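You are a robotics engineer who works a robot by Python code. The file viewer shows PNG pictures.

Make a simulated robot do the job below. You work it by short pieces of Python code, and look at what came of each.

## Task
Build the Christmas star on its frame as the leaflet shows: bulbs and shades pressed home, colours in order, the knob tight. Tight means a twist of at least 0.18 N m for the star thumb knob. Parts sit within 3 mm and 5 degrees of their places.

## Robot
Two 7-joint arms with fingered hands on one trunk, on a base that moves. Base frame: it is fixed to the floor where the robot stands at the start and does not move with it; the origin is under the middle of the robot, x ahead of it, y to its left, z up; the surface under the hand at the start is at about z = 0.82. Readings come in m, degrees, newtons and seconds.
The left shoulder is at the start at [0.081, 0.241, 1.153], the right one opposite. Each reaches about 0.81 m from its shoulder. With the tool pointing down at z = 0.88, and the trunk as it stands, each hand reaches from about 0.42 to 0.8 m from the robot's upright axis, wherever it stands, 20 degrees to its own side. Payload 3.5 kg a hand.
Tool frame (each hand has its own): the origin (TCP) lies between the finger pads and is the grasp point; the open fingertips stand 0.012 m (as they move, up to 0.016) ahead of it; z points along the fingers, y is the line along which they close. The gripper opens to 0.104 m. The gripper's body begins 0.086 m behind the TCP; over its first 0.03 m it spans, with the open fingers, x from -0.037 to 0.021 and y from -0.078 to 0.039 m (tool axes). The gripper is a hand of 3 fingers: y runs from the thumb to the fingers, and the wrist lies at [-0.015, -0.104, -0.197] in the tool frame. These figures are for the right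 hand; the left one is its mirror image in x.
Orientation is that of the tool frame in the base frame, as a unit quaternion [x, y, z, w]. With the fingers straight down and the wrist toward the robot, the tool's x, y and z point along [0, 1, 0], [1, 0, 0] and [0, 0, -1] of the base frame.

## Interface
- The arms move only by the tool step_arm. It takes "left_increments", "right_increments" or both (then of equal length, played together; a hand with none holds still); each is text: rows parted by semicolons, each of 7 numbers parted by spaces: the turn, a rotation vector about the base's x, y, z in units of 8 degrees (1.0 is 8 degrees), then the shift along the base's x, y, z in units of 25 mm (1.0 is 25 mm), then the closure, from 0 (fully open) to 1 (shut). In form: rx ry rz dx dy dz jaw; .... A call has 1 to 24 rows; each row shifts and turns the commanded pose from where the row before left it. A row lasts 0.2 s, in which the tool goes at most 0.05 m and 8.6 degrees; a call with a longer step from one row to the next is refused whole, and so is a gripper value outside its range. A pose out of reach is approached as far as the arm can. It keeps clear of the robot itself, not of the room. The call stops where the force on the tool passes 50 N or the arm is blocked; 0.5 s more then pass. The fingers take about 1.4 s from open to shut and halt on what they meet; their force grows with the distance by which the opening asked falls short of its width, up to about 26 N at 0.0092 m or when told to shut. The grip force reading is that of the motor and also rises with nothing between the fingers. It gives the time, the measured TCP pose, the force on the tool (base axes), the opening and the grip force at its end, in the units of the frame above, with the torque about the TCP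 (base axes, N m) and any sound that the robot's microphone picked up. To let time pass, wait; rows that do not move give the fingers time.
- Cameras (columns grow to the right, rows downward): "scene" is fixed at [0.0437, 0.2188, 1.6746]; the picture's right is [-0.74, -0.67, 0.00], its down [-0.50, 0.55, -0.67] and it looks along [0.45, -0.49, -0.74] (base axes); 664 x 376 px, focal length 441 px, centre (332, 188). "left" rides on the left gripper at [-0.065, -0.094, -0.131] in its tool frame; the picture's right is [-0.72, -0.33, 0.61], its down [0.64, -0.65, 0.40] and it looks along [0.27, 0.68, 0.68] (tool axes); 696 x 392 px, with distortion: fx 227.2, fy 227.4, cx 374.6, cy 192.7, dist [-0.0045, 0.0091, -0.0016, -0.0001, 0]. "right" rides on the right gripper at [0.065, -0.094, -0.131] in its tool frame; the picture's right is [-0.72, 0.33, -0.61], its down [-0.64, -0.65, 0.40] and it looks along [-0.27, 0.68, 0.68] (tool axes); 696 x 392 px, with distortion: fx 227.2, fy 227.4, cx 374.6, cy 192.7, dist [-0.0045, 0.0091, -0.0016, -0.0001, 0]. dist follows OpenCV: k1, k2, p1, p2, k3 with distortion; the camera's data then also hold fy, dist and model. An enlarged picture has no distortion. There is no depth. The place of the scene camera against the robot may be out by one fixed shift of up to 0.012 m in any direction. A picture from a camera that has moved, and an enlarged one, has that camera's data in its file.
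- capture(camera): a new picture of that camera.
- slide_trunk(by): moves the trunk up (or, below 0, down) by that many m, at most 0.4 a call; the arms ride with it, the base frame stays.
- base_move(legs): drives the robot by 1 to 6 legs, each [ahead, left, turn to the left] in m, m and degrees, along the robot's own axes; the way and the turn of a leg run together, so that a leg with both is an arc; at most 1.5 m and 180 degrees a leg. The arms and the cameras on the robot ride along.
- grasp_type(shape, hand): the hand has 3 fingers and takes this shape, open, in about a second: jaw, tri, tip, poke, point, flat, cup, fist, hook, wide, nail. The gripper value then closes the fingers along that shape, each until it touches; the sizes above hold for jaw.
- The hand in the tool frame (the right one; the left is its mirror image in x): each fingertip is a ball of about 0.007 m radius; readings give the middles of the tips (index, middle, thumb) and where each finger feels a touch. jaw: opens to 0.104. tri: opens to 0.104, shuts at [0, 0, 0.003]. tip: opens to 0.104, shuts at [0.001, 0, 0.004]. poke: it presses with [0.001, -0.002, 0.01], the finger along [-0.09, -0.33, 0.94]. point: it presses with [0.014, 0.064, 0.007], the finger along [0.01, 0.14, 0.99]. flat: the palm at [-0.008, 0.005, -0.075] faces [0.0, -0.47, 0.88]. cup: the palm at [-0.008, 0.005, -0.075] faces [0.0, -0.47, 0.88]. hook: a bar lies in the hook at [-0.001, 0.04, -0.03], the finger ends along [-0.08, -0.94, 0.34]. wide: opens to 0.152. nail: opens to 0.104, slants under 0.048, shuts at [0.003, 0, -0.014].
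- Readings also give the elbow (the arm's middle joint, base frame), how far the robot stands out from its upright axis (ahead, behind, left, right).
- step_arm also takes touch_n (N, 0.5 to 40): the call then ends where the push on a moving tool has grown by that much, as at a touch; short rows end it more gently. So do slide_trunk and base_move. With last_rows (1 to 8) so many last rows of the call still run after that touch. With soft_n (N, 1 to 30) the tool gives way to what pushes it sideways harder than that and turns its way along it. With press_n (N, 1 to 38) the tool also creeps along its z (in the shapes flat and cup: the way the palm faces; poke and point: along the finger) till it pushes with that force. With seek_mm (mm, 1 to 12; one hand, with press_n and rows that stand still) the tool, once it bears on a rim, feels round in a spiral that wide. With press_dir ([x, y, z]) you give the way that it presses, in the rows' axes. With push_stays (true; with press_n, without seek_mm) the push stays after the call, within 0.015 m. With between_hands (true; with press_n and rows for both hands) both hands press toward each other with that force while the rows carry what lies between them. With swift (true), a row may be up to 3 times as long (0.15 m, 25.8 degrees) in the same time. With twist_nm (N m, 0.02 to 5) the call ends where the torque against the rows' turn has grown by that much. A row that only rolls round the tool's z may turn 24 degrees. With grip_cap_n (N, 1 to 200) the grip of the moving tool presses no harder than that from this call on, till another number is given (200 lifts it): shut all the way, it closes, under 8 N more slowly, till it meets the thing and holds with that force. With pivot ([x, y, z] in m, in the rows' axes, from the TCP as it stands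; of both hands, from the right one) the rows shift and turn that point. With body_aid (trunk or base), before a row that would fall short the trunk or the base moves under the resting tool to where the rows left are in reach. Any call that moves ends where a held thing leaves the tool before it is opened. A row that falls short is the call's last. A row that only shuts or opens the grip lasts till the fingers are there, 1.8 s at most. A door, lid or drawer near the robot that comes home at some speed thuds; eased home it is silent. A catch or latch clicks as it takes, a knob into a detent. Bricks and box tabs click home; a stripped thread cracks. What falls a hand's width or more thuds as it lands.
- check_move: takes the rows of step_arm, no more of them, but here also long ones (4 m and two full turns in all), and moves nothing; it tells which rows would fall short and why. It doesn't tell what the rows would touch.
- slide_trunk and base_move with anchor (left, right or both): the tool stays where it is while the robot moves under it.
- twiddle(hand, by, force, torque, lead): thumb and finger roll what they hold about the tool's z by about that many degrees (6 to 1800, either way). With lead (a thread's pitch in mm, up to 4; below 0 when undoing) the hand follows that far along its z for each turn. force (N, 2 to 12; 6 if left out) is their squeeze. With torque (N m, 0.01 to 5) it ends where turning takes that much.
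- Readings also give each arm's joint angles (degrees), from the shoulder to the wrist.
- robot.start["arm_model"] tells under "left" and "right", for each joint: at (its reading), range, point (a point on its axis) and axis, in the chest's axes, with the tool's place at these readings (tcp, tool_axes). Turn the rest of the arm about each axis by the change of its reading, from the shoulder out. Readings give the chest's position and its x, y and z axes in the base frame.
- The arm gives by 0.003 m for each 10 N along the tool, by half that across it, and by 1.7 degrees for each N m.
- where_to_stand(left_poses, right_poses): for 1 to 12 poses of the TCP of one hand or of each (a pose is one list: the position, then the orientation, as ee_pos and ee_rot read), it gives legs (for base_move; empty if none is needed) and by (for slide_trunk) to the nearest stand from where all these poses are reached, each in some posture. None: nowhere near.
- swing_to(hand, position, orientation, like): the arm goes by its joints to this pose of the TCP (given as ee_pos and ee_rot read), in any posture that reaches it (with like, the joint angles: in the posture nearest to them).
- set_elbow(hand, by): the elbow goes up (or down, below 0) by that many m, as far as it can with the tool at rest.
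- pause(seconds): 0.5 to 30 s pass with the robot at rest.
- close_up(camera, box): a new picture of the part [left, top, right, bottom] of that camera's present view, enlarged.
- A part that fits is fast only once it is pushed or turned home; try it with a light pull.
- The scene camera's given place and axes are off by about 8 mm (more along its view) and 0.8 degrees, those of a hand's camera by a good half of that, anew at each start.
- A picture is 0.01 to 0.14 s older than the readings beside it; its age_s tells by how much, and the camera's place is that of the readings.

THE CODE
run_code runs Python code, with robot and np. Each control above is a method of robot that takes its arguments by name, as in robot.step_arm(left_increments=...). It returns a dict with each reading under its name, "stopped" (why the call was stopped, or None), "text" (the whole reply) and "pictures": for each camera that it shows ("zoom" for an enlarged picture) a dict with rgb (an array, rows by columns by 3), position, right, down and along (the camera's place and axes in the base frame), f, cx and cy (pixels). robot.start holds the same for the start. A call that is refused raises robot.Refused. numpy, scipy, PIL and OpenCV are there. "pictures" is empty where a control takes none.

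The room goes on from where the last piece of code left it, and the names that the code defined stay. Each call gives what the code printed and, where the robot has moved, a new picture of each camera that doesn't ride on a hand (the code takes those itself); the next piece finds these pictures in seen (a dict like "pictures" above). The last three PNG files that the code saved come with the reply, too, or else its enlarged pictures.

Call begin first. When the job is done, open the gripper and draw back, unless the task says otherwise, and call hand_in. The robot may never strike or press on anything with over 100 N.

Request:
begin()

```text
The code runs in /workdir/runs/start0.
t: 0.0
left_ee_pos: [0.4716, -0.0239, 1.2391]
left_ee_rot: [0.706, 0.708, 0.001, 0.0]
left_wrist_force: [0.3, 0.2, -0.3]
left_moment: [-0.01, 0.03, -0.03]
left_finger_gap: 0.1035
left_grasp_force: 0.1
left_shape: jaw
left_fingertips: [[-0.0065, 0.0583, 0.0027], [0.0109, 0.0588, 0.0041], [0.0, -0.0583, 0.0023]]
left_joint angles: [123.6, 2.1, -61.4, 82.3, 71.5, -115.2, 72.7]
left_elbow: [0.3542, 0.2243, 1.2857]
right_ee_pos: [0.3786, -0.408, 1.0694]
right_ee_rot: [0.706, 0.708, -0.001, 0.001]
right_wrist_force: [0.4, -0.5, -0.3]
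right_moment: [0.01, -0.01, 0.01]
right_finger_gap: 0.1036
right_grasp_force: 0.1
right_shape: jaw
right_fingertips: [[0.0057, 0.0581, 0.0031], [-0.0113, 0.0586, 0.0041], [-0.0002, -0.0591, 0.0023]]
right_joint angles: [4.7, 73.0, 44.4, 132.1, 81.3, -99.1, 29.6]
right_elbow: [0.0948, -0.5349, 1.0847]
trunk travel left (down, up): [-0.25, 0.504]
robot x, y, heading: [0.0013, 0.002, 0.1]
stands out: [0.548, 0.24, 0.306, 0.605]
chest position: [0.0617, 0.0004, 1.1557]
chest axes: [[0.9853, 0.0, -0.1709], [0.0, 1.0, 0.0], [0.1709, 0.0, 0.9853]]
at 0 s; pictures: scene
```

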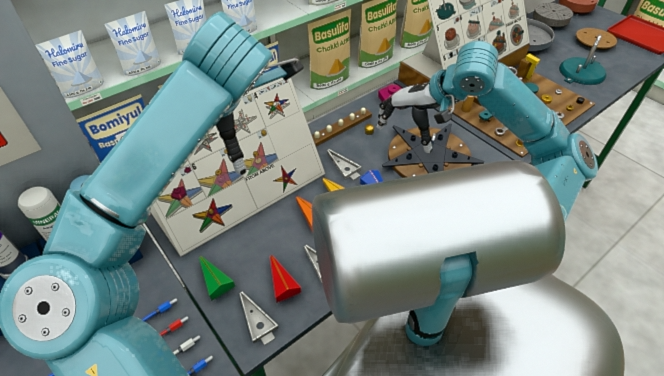

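```python
from PIL import Image
import cv2, json
print(robot.start.keys())
print(robot.start['arm_model'])
def save(p,name,scale=1):
    im=Image.fromarray(p['rgb'])
    if scale!=1: im=im.resize((int(im.width*scale),int(im.height*scale)),Image.LANCZOS)
    im.save(name)
for c in ['left','right']:
    r=robot.capture(camera=c)
    p=r['pictures'][c]
    print({k:v for k,v in p.items() if k!='rgb'})
    save(p,c+'.png',2)
save(robot.start['pictures']['scene'],'scene.png',2)
```

```text
dict_keys(['stopped', 'text', 't', 'left_ee_pos', 'left_ee_rot', 'left_wrist_force', 'left_moment', 'left_finger_gap', 'left_grasp_force', 'left_shape', 'left_fingertips', 'left_joint angles', 'left_elbow', 'right_ee_pos', 'right_ee_rot', 'right_wrist_force', 'right_moment', 'right_finger_gap', 'right_grasp_force', 'right_shape', 'right_fingertips', 'right_joint angles', 'right_elbow', 'trunk travel left (down, up)', 'robot x, y, heading', 'stands out', 'chest position', 'chest axes', 'pictures', 'arm_model'])
{'left': {'at': [123.62, 2.06, -61.38, 82.31, 71.47, -115.17, 72.74], 'range': [[-66.0, 170.0], [-23.0, 147.0], [-147.0, 147.0], [2.0, 144.0], [-164.0, 164.0], [-115.0, 115.0], [-172.0, 172.0]], 'point': [[0.02, 0.1735, 0.0], [0.02, 0.2405, 0.0], [0.0953, 0.2438, 0.0501], [0.2641, 0.2261, 0.1788], [0.2776, 0.1535, 0.2363], [0.2538, -0.0102, 0.3285], [0.2939, -0.0101, 0.2908]], 'axis': [[0.0, -1.0, 0.0], [-0.5537, 0.0, 0.8327], [-0.8322, -0.0359, -0.5533], [0.5004, -0.4786, -0.7215], [0.1254, 0.8646, -0.4866], [-0.6533, -0.2972, -0.6964], [-0.7291, -0.0009, 0.6844]], 'slides': [False, False, False, False, False, False, False], 'tcp': [0.3904, -0.0251, 0.1519], 'tool_axes': [[-0.001, 1.0, 0.0003], [0.9854, 0.001, 0.1704], [0.1704, 0.0005, -0.9854]]}, 'right': {'at': [4.73, 72.98, 44.4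, 132.09, 81.28, -99.13, 29.61], 'range': [[-66.0, 170.0], [-23.0, 147.0], [-147.0, 147.0], [2.0, 144.0], [-164.0, 164.0], [-115.0, 115.0], [-172.0, 172.0]], 'point': [[0.02, -0.1735, 0.0], [0.02, -0.2405, 0.0], [0.0222, -0.327, -0.0264], [0.0462, -0.5348, -0.0671], [0.1013, -0.5156, 0.006], [0.1905, -0.423, 0.145], [0.2306, -0.423, 0.1073]], 'axis': [[0.0, -1.0, 0.0], [-0.9966, 0.0, -0.0824], [0.0241, -0.9562, -0.2917], [-0.7536, -0.2091, 0.6232], [0.4713, 0.489, 0.734], [0.3387, -0.8688, 0.3613], [0.7293, -0.0002, -0.6842]], 'slides': [False, False, False, False, False, False, False], 'tcp': [0.3271, -0.408, -0.0316], 'tool_axes': [[-0.0007, 1.0, -0.0011], [0.9853, 0.0009, 0.1707], [0.1707, -0.0009, -0.9853]]}}
{'position': array([ 0.3773, -0.0902,  1.3718]), 'right': array([-0.3264, -0.7193, -0.6132]), 'down': array([-0.6538,  0.6403, -0.4031]), 'along': array([ 0.6826,  0.2693, -0.6793]), 'f': 227.2, 'cx': 374.6, 'cy': 192.7, 'fy': 227.4, 'dist': array([-0.0045,  0.0091, -0.0016, -0.0001,  0.    ]), 'model': 'radial', 'age_s': 0.05}
{'position': array([ 0.285 , -0.3426,  1.1988]), 'right': array([ 0.327 , -0.7187,  0.6136]), 'down': array([-0.6525, -0.6414, -0.4035]), 'along': array([ 0.6835, -0.2686, -0.6788]), 'f': 227.2, 'cx': 374.6, 'cy': 192.7, 'fy': 227.4, 'dist': array([-0.0045,  0.0091, -0.0016, -0.0001,  0.    ]), 'model': 'radial', 'age_s': 0.031}
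at 0 s; pictures: left.png, right.png, scene.png
```

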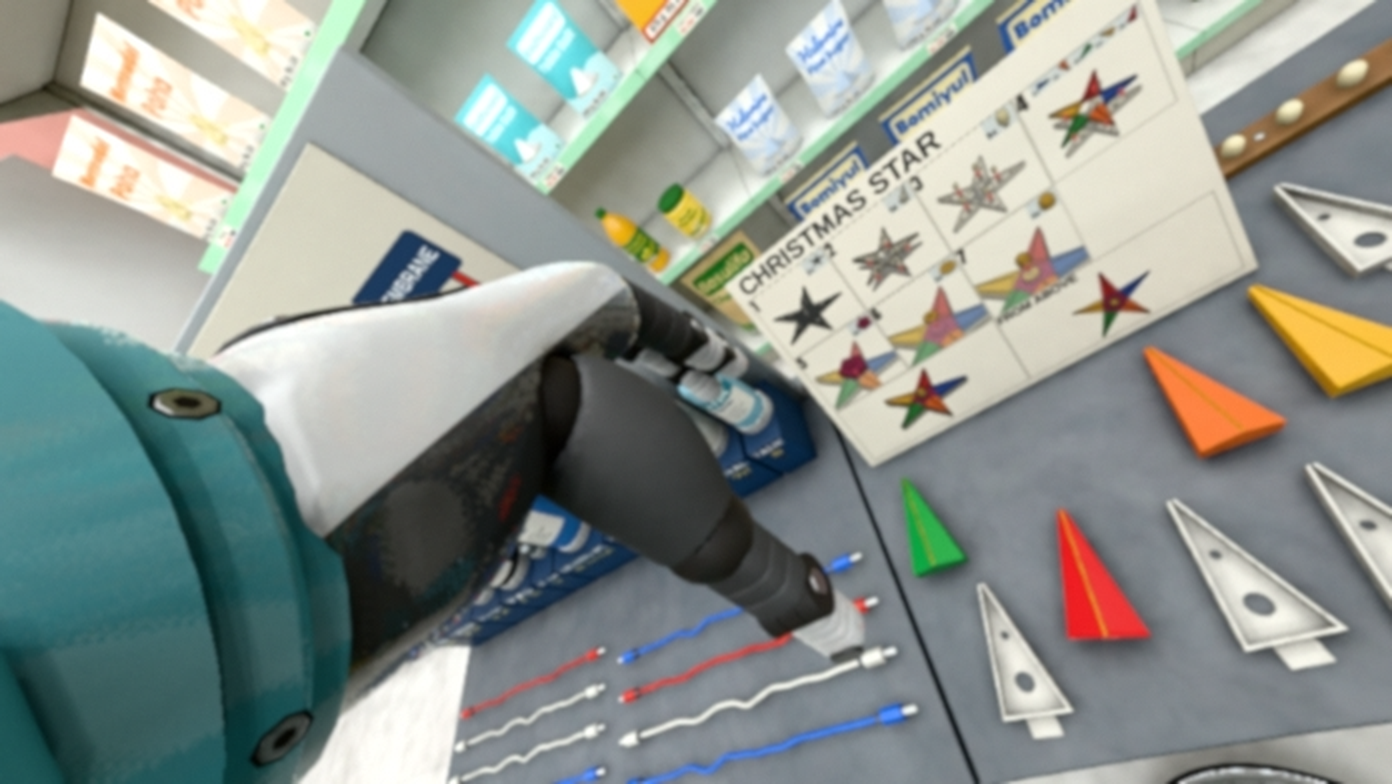

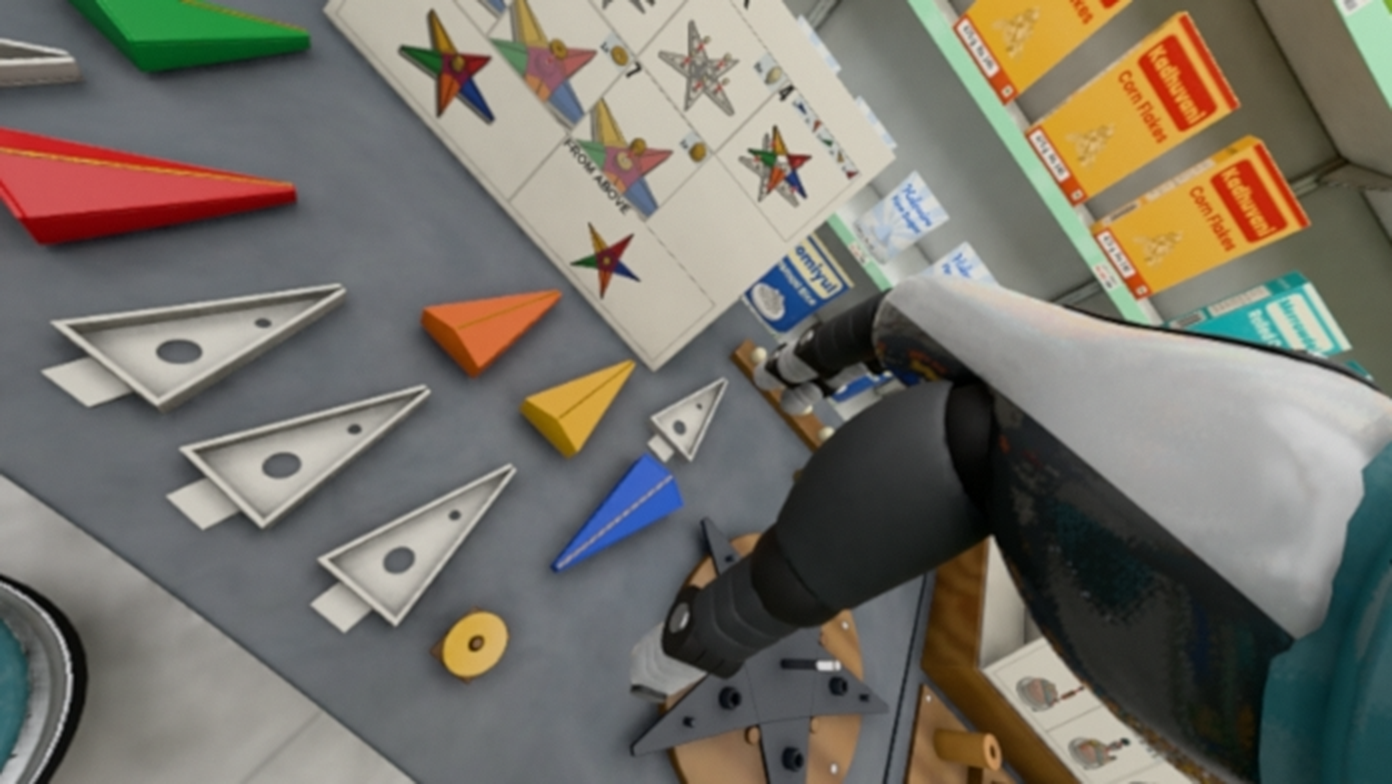

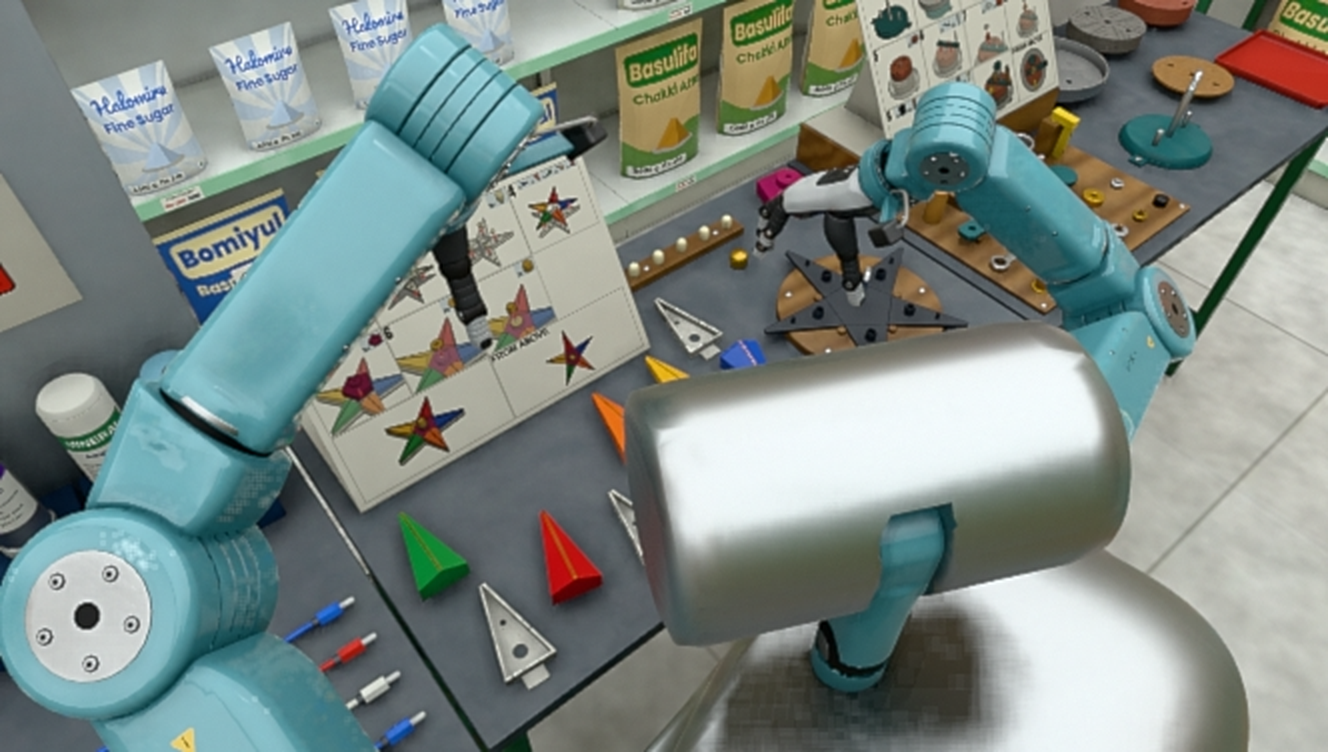

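```python
r=robot.close_up(camera='left',box=[360,0,640,240])
p=r['pictures']['zoom'];print(p['rgb'].shape,{k:v for k,v in p.items() if k!='rgb'})
save(p,'z1.png',2)
r=robot.close_up(camera='right',box=[160,0,450,190])
save(r['pictures']['zoom'],'z2.png',2)
```

```text
(390, 696, 3) {'position': array([ 0.3773, -0.0902,  1.3718]), 'right': array([-0.3264, -0.7193, -0.6132]), 'down': array([-0.6538,  0.6403, -0.4031]), 'along': array([ 0.6826,  0.2693, -0.6793]), 'f': 370.4, 'cx': 145.6, 'cy': 312.1, 'age_s': 0.05}
at 0 s; pictures: z1.png, z2.png
```

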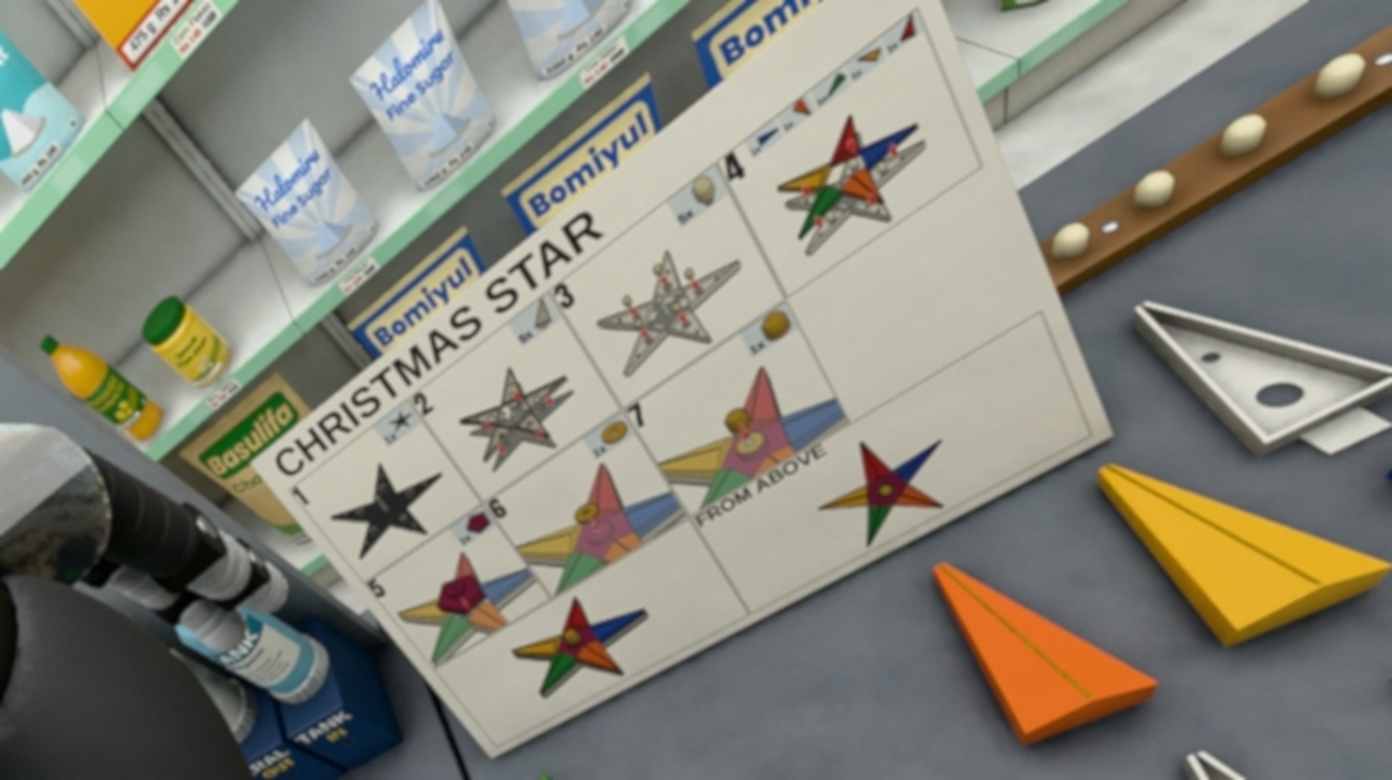

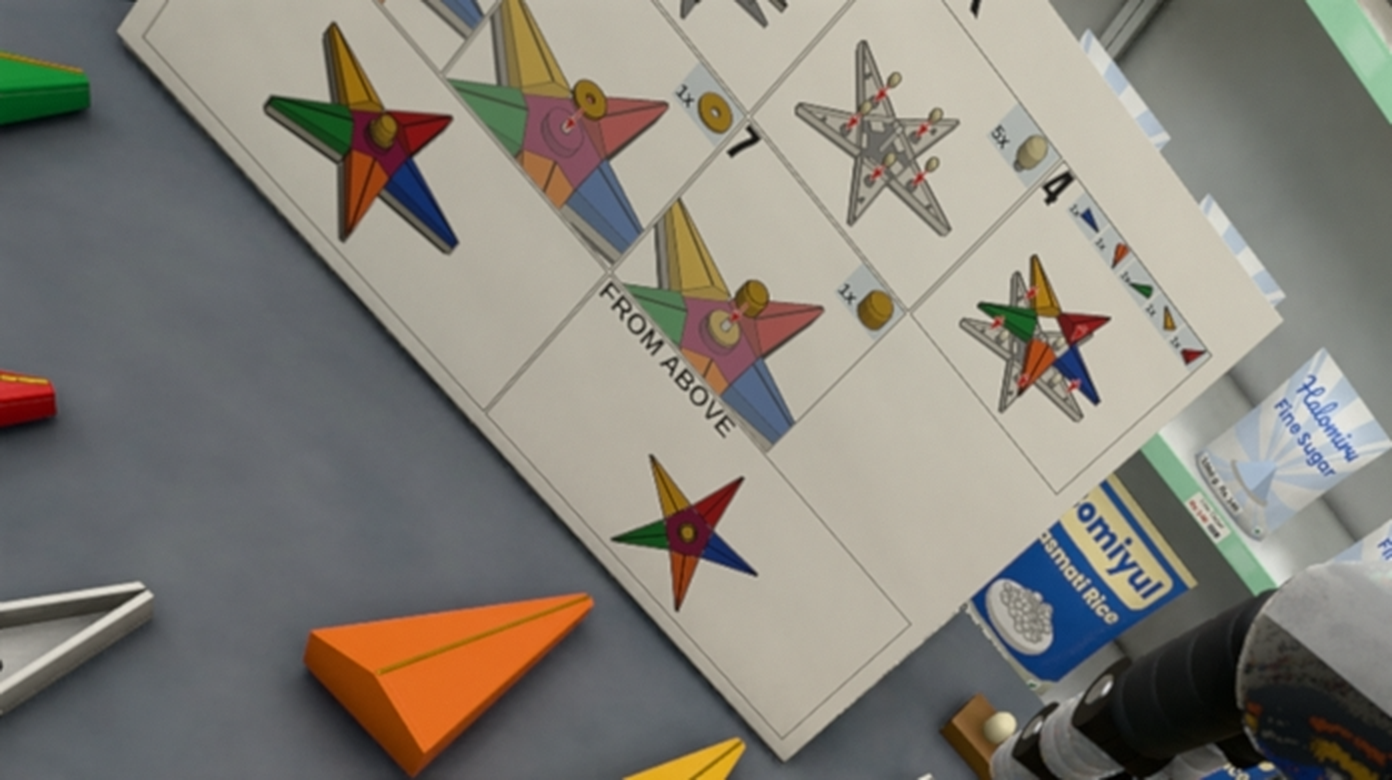

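```python
from scipy.spatial.transform import Rotation as Rot
def ray(p,u,v):
    if 'dist' in p and p.get('dist') is not None:
        K=np.array([[p['f'],0,p['cx']],[0,p.get('fy',p['f']),p['cy']],[0,0,1]])
        x,y=cv2.undistortPoints(np.array([[[u,v]]],float),K,np.array(p['dist']))[0,0]
    else:
        x=(u-p['cx'])/p['f'];y=(v-p['cy'])/p['f']
    d=x*np.array(p['right'])+y*np.array(p['down'])+np.array(p['along'])
    return d/np.linalg.norm(d)
def hit(p,u,v,z):
    d=ray(p,u,v);o=np.array(p['position'])
    return o+d*(z-o[2])/d[2]
def proj(p,P):
    P=np.atleast_2d(np.array(P,float))-np.array(p['position'])
    x=P@np.array(p['right']);y=P@np.array(p['down']);z=P@np.array(p['along'])
    x=x/z;y=y/z
    if 'dist' in p and p.get('dist') is not None:
        k1,k2,p1,p2,k3=p['dist'];r2=x*x+y*y;rad=1+k1*r2+k2*r2*r2+k3*r2**3
        x,y=x*rad+2*p1*x*y+p2*(r2+2*x*x), y*rad+p1*(r2+2*y*y)+2*p2*x*y
    return np.stack([x*p['f']+p['cx'],y*p.get('fy',p['f'])+p['cy']],-1)
def tri(obs):
    A=np.zeros((3,3));b=np.zeros(3)
    for p,u,v in obs:
        d=ray(p,u,v);M=np.eye(3)-np.outer(d,d);A+=M;b+=M@np.array(p['position'])
    X=np.linalg.solve(A,b)
    res=[np.linalg.norm(np.cross(X-np.array(p['position']),ray(p,u,v))) for p,u,v in obs]
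    return X,res
def zoom(cam,box):
    return robot.close_up(camera=cam,box=[int(b) for b in box])['pictures']['zoom']
pr=robot.capture(camera='right')['pictures']['right']
pl=robot.capture(camera='left')['pictures']['left']
ps=robot.start['pictures']['scene']
# leaflet corners
print(tri([(pr,654/2,370/2),(pl,1256/2,267/2),(ps,650/2,349/2)]))
print(tri([(pr,326/2,10/2),(pl,872/2,467/2),(ps,361/2,513/2)]))
print(tri([(pr,895/2,155/2),(ps,578/2,151/2)]))
z=zoom('right',[300,0,416,65]);save(z,'z1.png',2)
z=zoom('right',[350,40,450,125]);save(z,'z2.png',2)
z=zoom('left',[365,95,480,175]);save(z,'z3.png',2)
```

```text
(array([ 0.6047706 , -0.38994047,  0.80689474]), [np.float64(0.004113332191290043), np.float64(0.012537166055033293), np.float64(0.014955547360939328)])
(array([0.67026834, 0.03476992, 0.81561295]), [np.float64(0.004695486435566077), np.float64(0.01007395008904532), np.float64(0.008531300797297225)])
(array([ 0.74380547, -0.40294558,  1.07118071]), [np.float64(0.017569563255036624), np.float64(0.017569563255036648)])
at 0 s; pictures: z1.png, z2.png, z3.png
```

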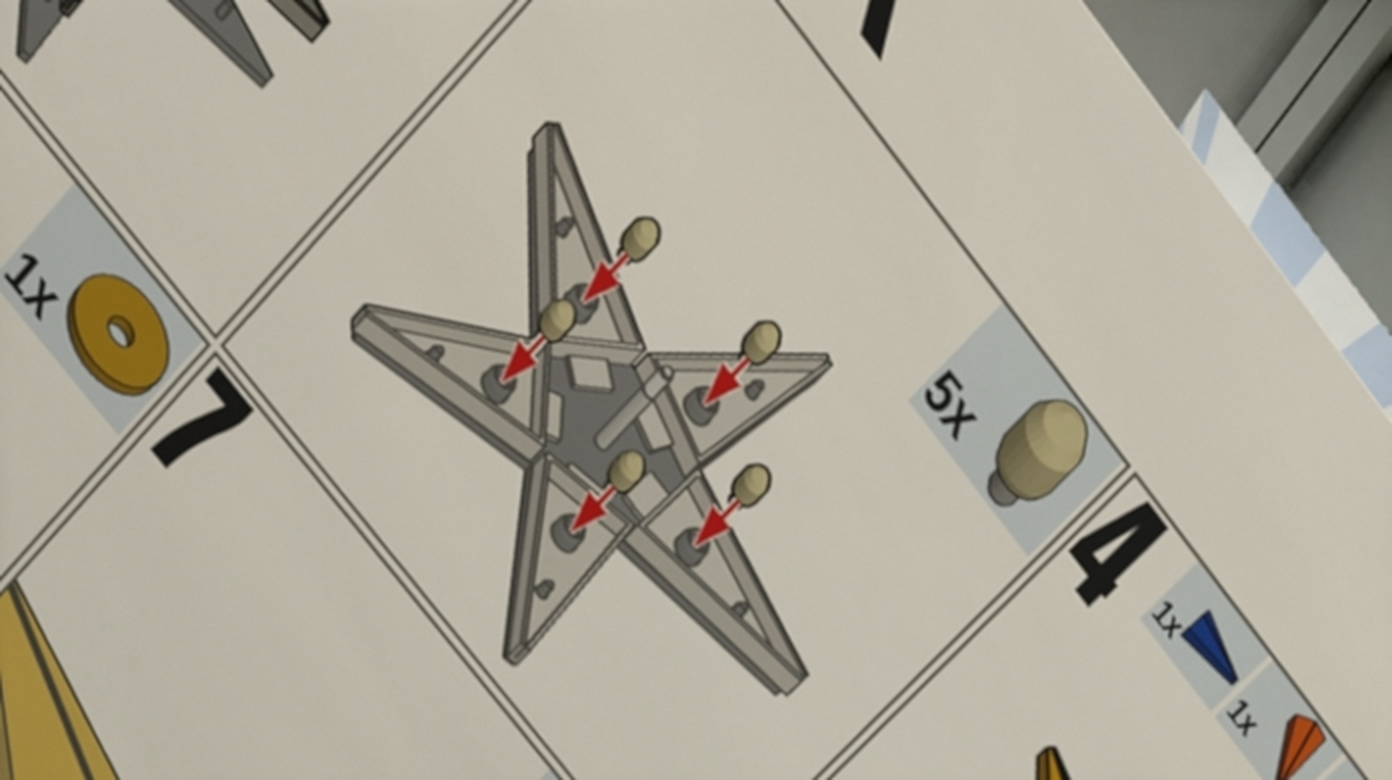

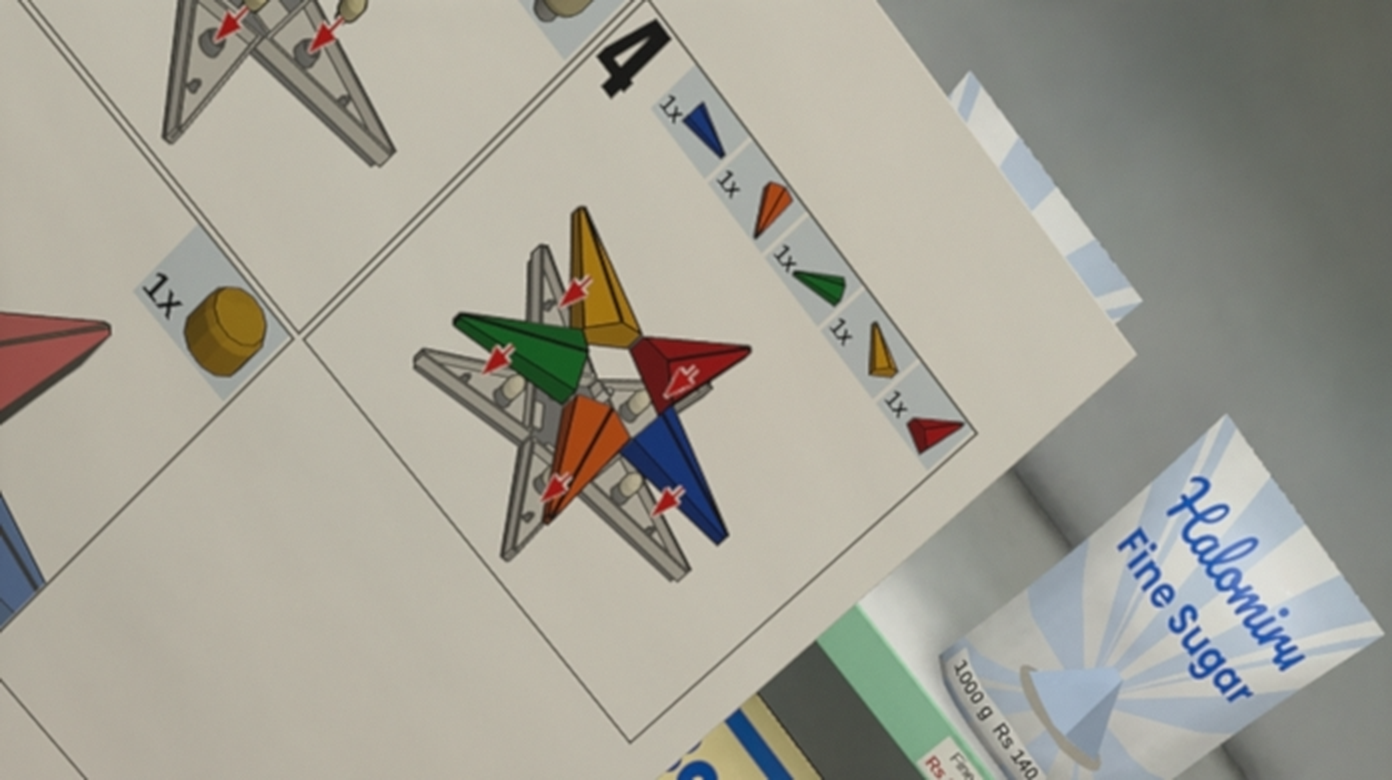

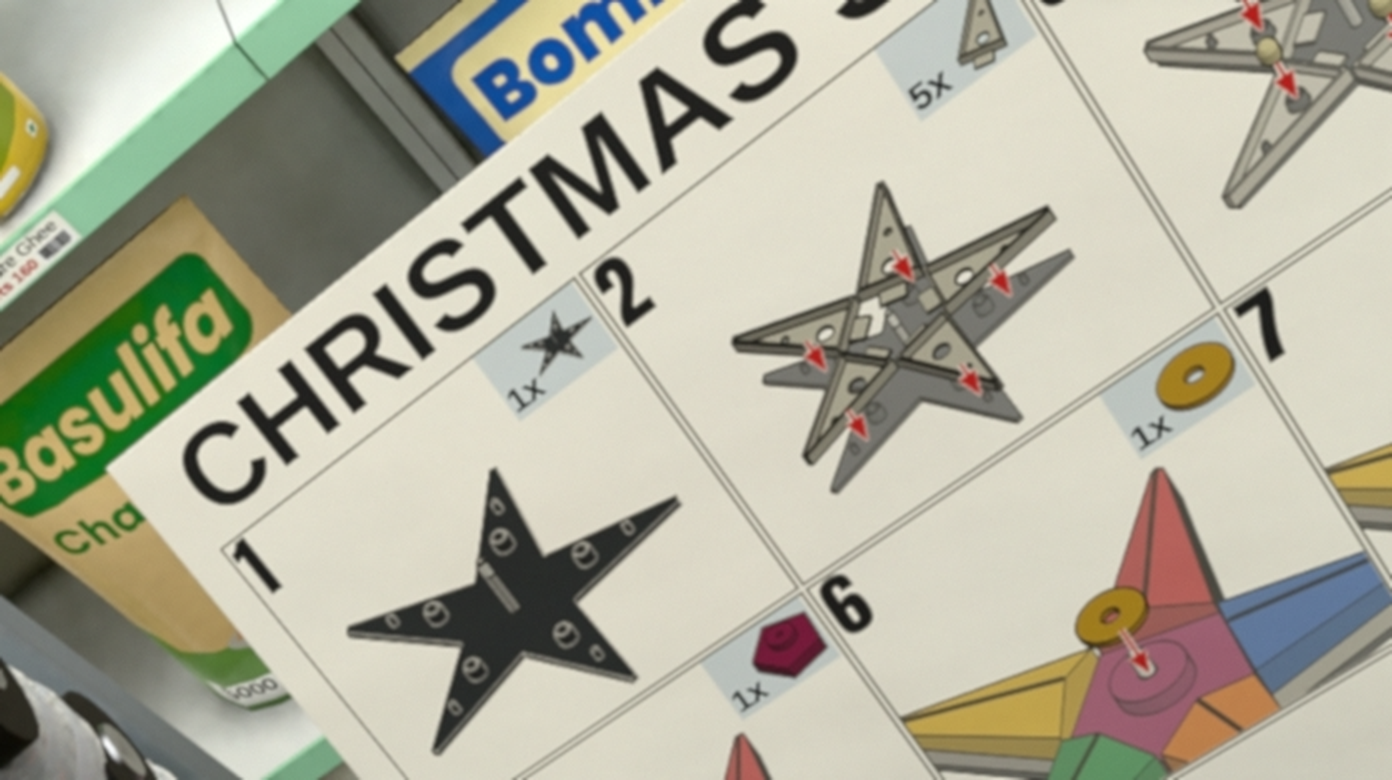

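```python
z=zoom('left',[400,150,516,215]);save(z,'z1.png',2)
z=zoom('right',[250,50,366,150]);save(z,'z2.png',2)
z=zoom('right',[185,0,345,80]);save(z,'z3.png',2)
```

```text
at 0 s; pictures: z1.png, z2.png, z3.png
```

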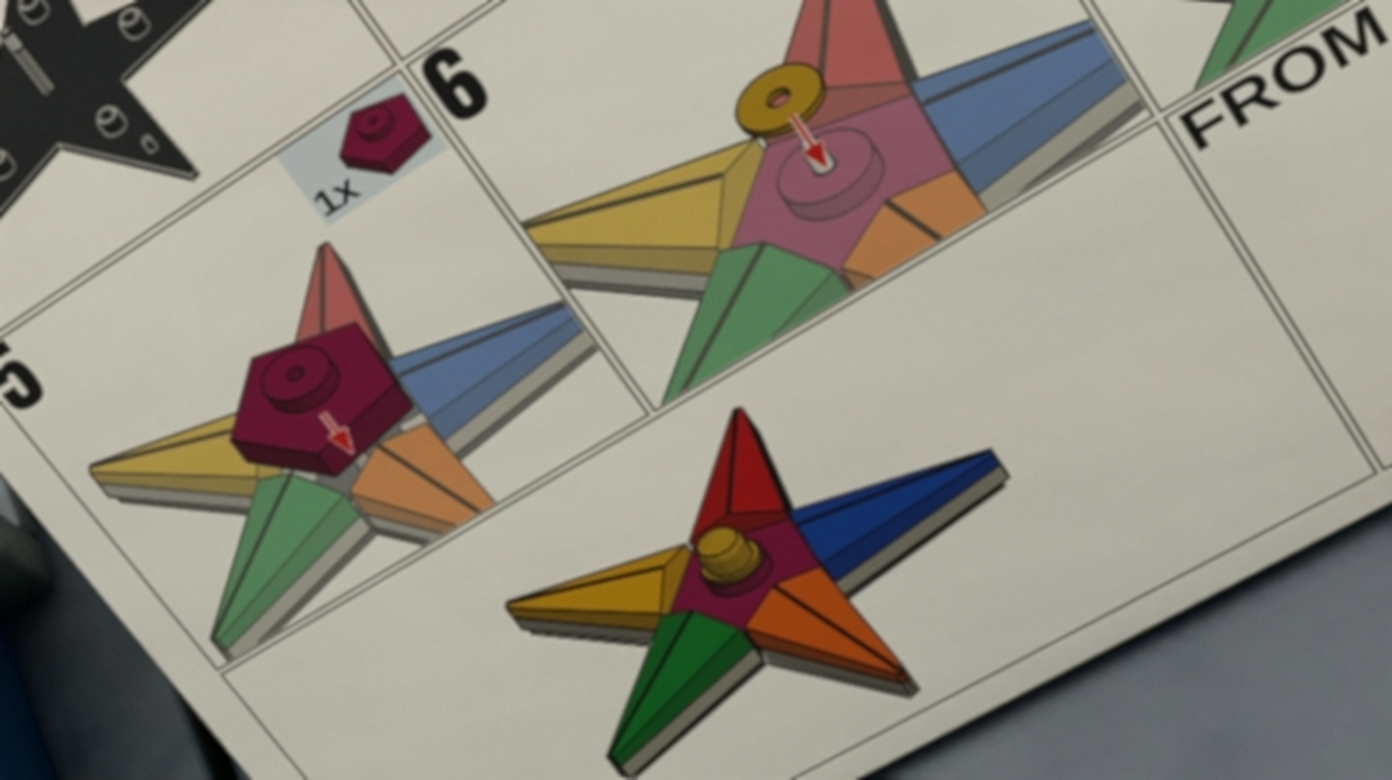

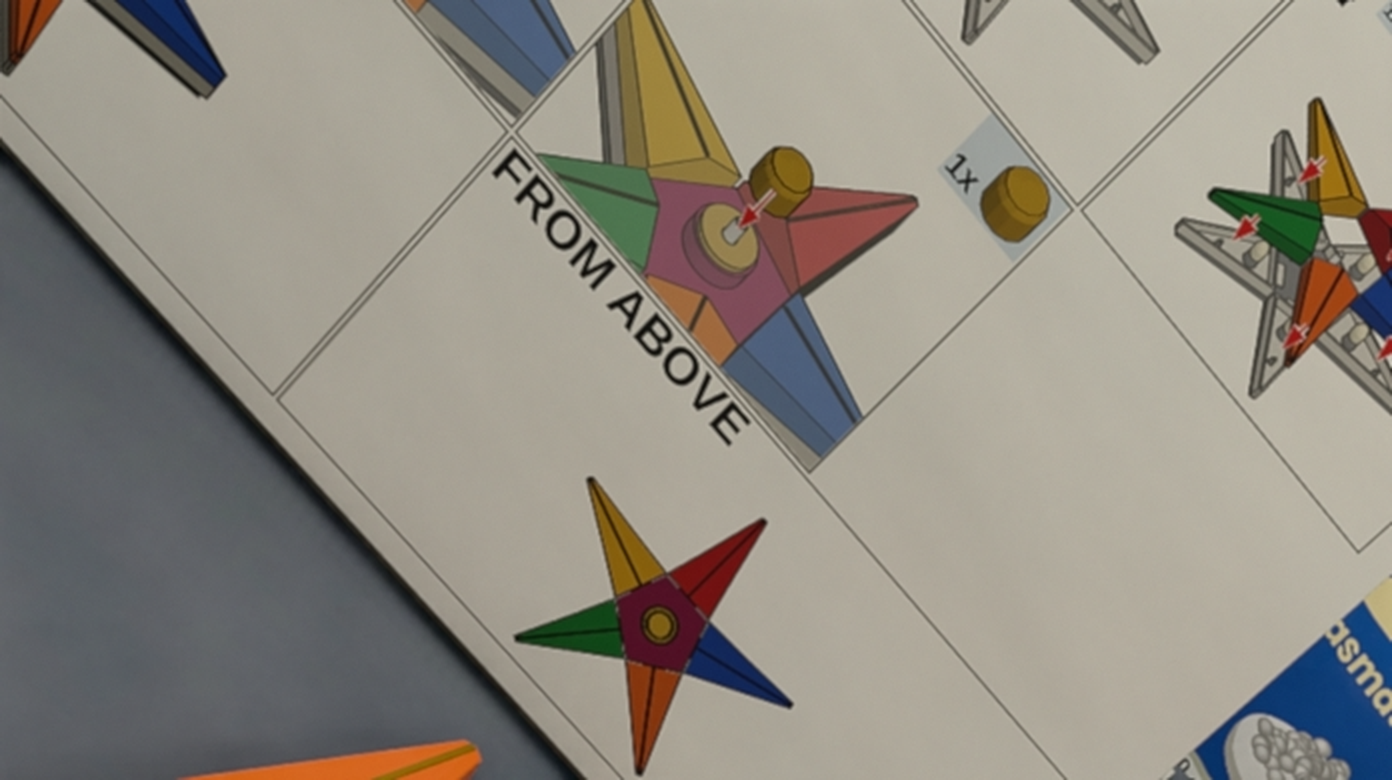

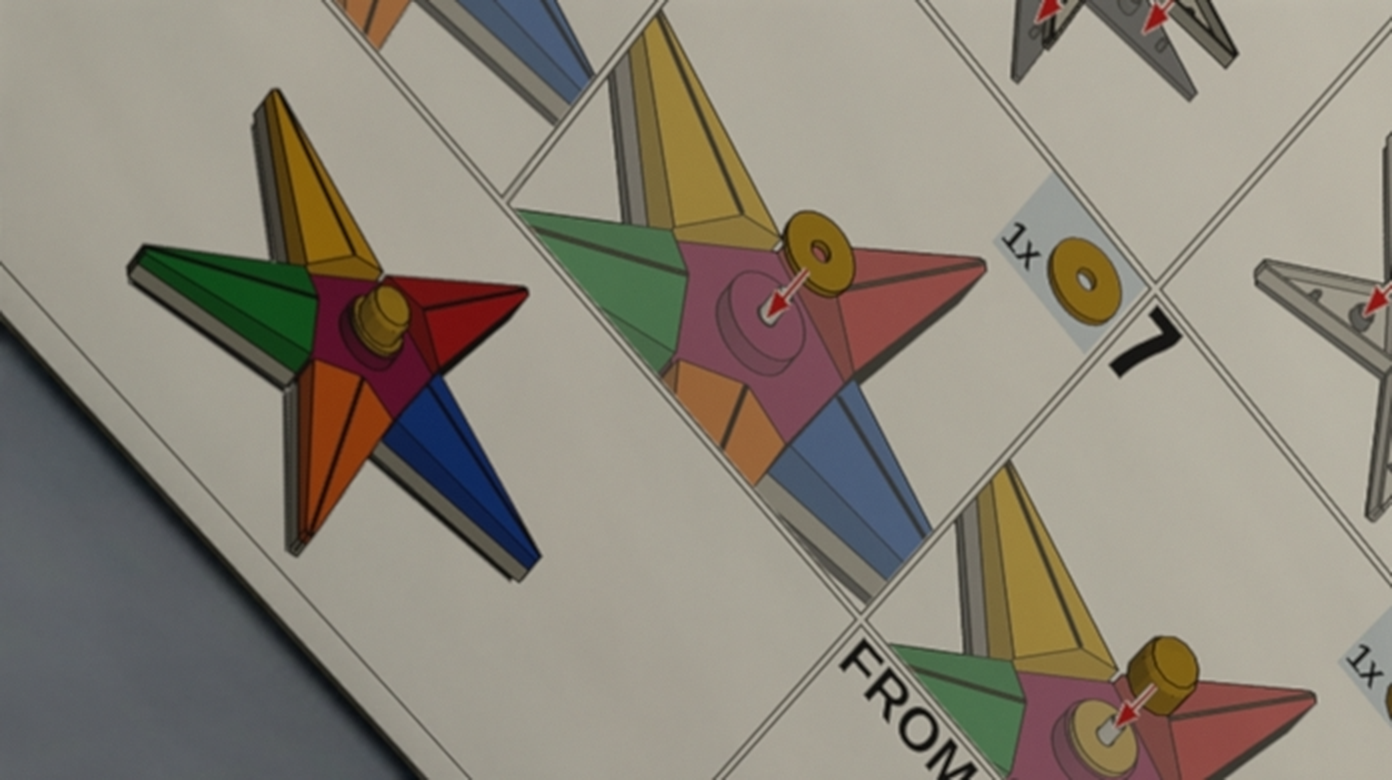

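```python
z=zoom('scene',[300,70,500,183]);save(z,'z1.png',2)
z=zoom('right',[290,250,490,392]);save(z,'z2.png',2)
z=zoom('right',[140,220,290,350]);save(z,'z3.png',2)
```

```text
at 0 s; pictures: z1.png, z2.png, z3.png
```

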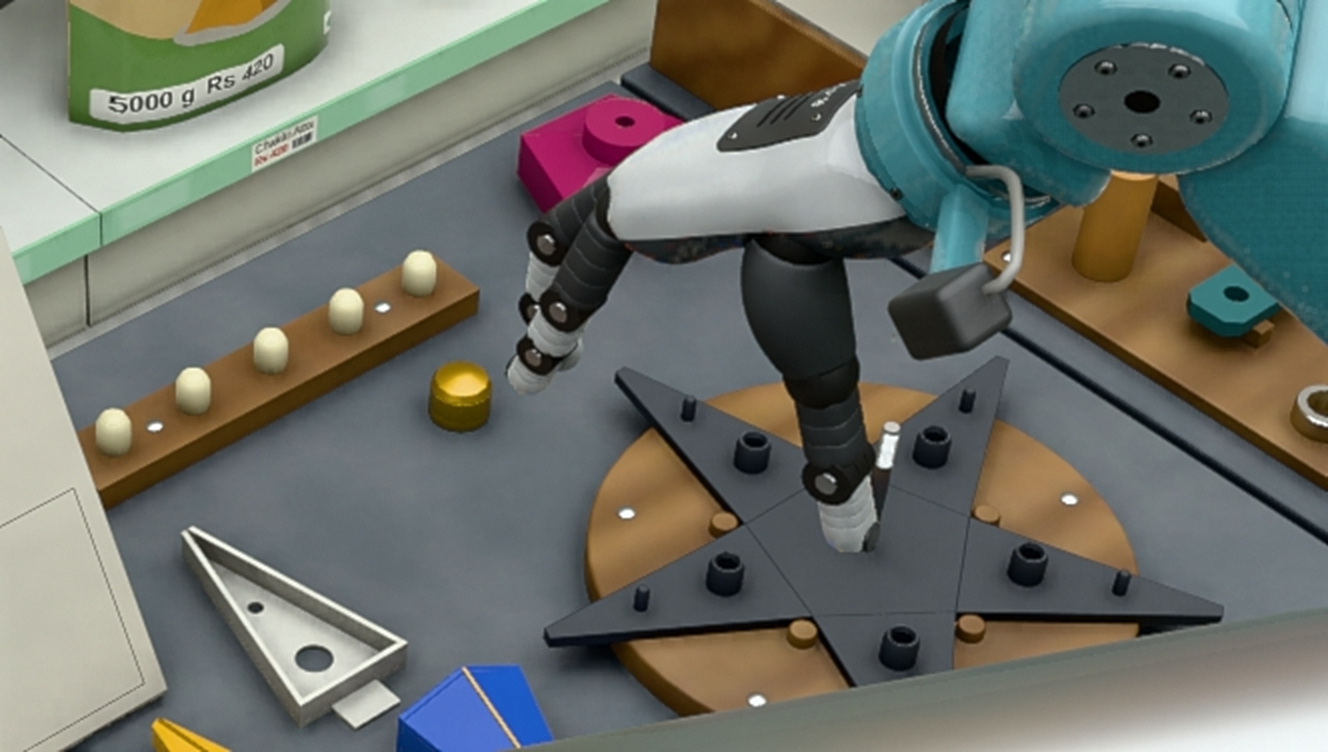

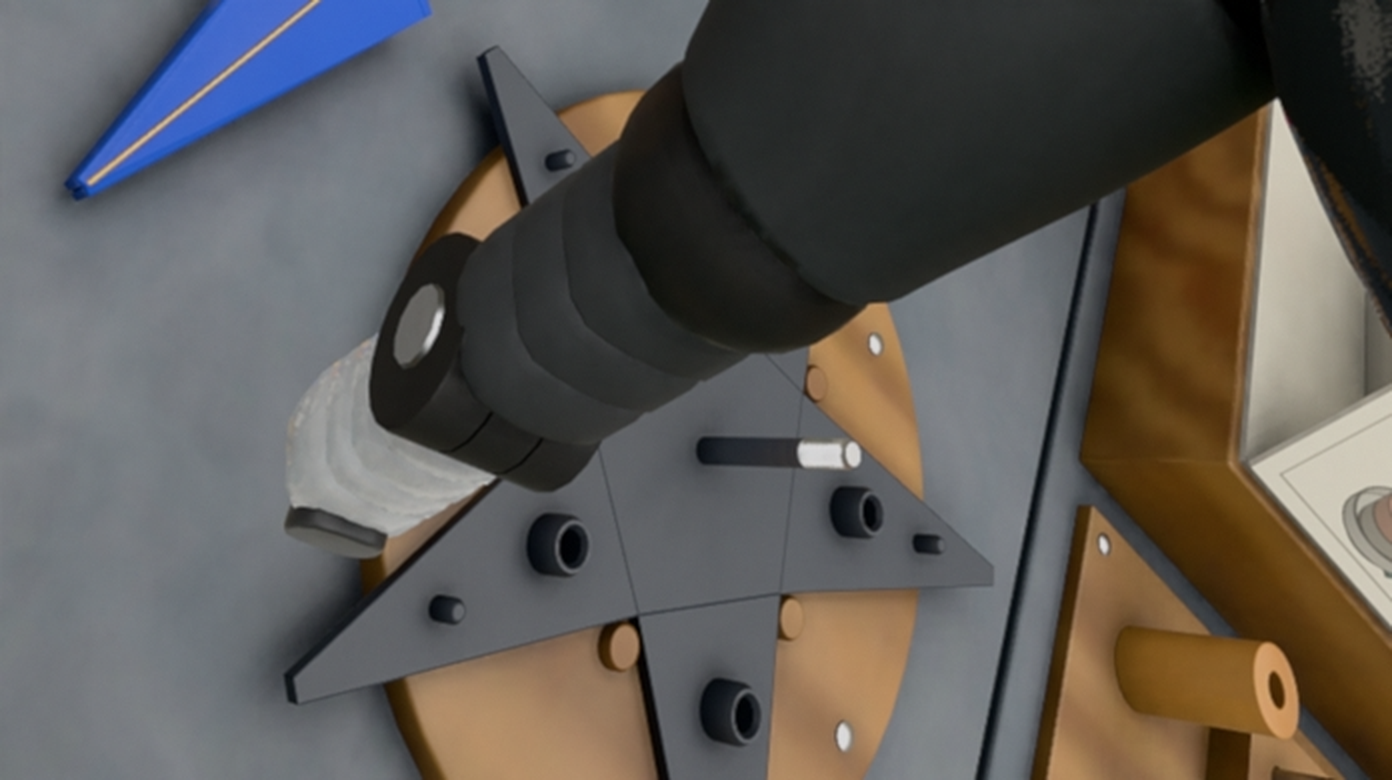

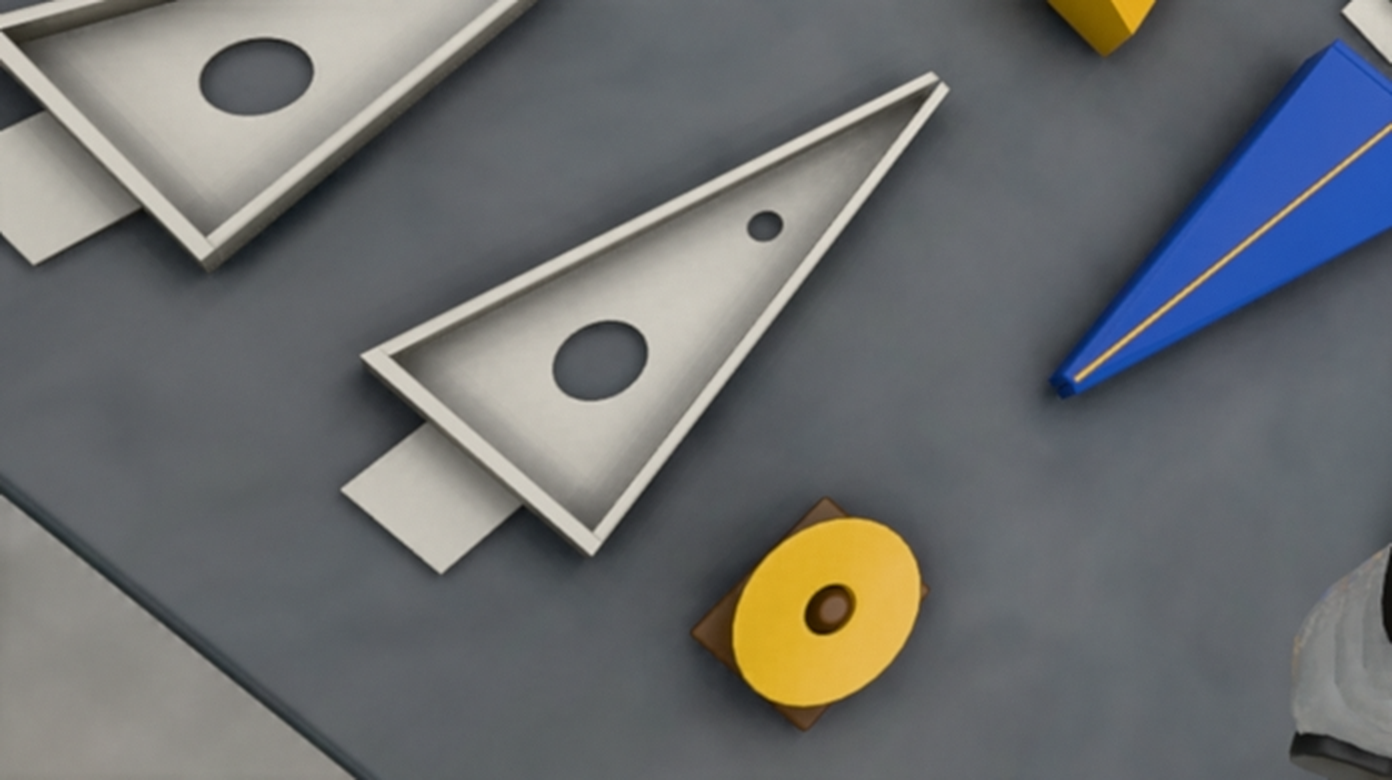

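```python
from PIL import ImageDraw
def ortho(p,xr,yr,z,res=0.001,grid=0.05):
    # image: up = +x, left = +y
    xs=np.arange(xr[1],xr[0],-res);ys=np.arange(yr[1],yr[0],-res)
    X,Y=np.meshgrid(xs,ys,indexing='ij')
    P=np.stack([X.ravel(),Y.ravel(),np.full(X.size,z)],-1)
    uv=proj(p,P).reshape(X.shape+(2,)).astype(np.float32)
    dep=((P-np.array(p['position']))@np.array(p['along'])).reshape(X.shape)
    im=cv2.remap(p['rgb'],uv[...,0],uv[...,1],cv2.INTER_CUBIC)
    im[dep<=0.01]=0
    im=Image.fromarray(im)
    if grid:
        d=ImageDraw.Draw(im,'RGBA')
        for x in np.arange(np.ceil(xr[0]/grid)*grid,xr[1],grid):
            v=(xr[1]-x)/res;d.line([(0,v),(im.width,v)],fill=(0,255,255,70));d.text((2,v),'%.3f'%x,fill=(0,255,255,255))
        for y in np.arange(np.ceil(yr[0]/grid)*grid,yr[1],grid):
            u=(yr[1]-y)/res;d.line([(u,0),(u,im.height)],fill=(0,255,255,70));d.text((u+2,2),'%.3f'%y,fill=(0,255,255,255))
    return im
for n,p in [('z1',pr),('z2',pl),('z3',ps)]:
    ortho(p,(0.1,0.85),(-1.0,0.2),0.82,0.001).save(n+'.png')
```

```text
at 0 s; pictures: z1.png, z2.png, z3.png
```

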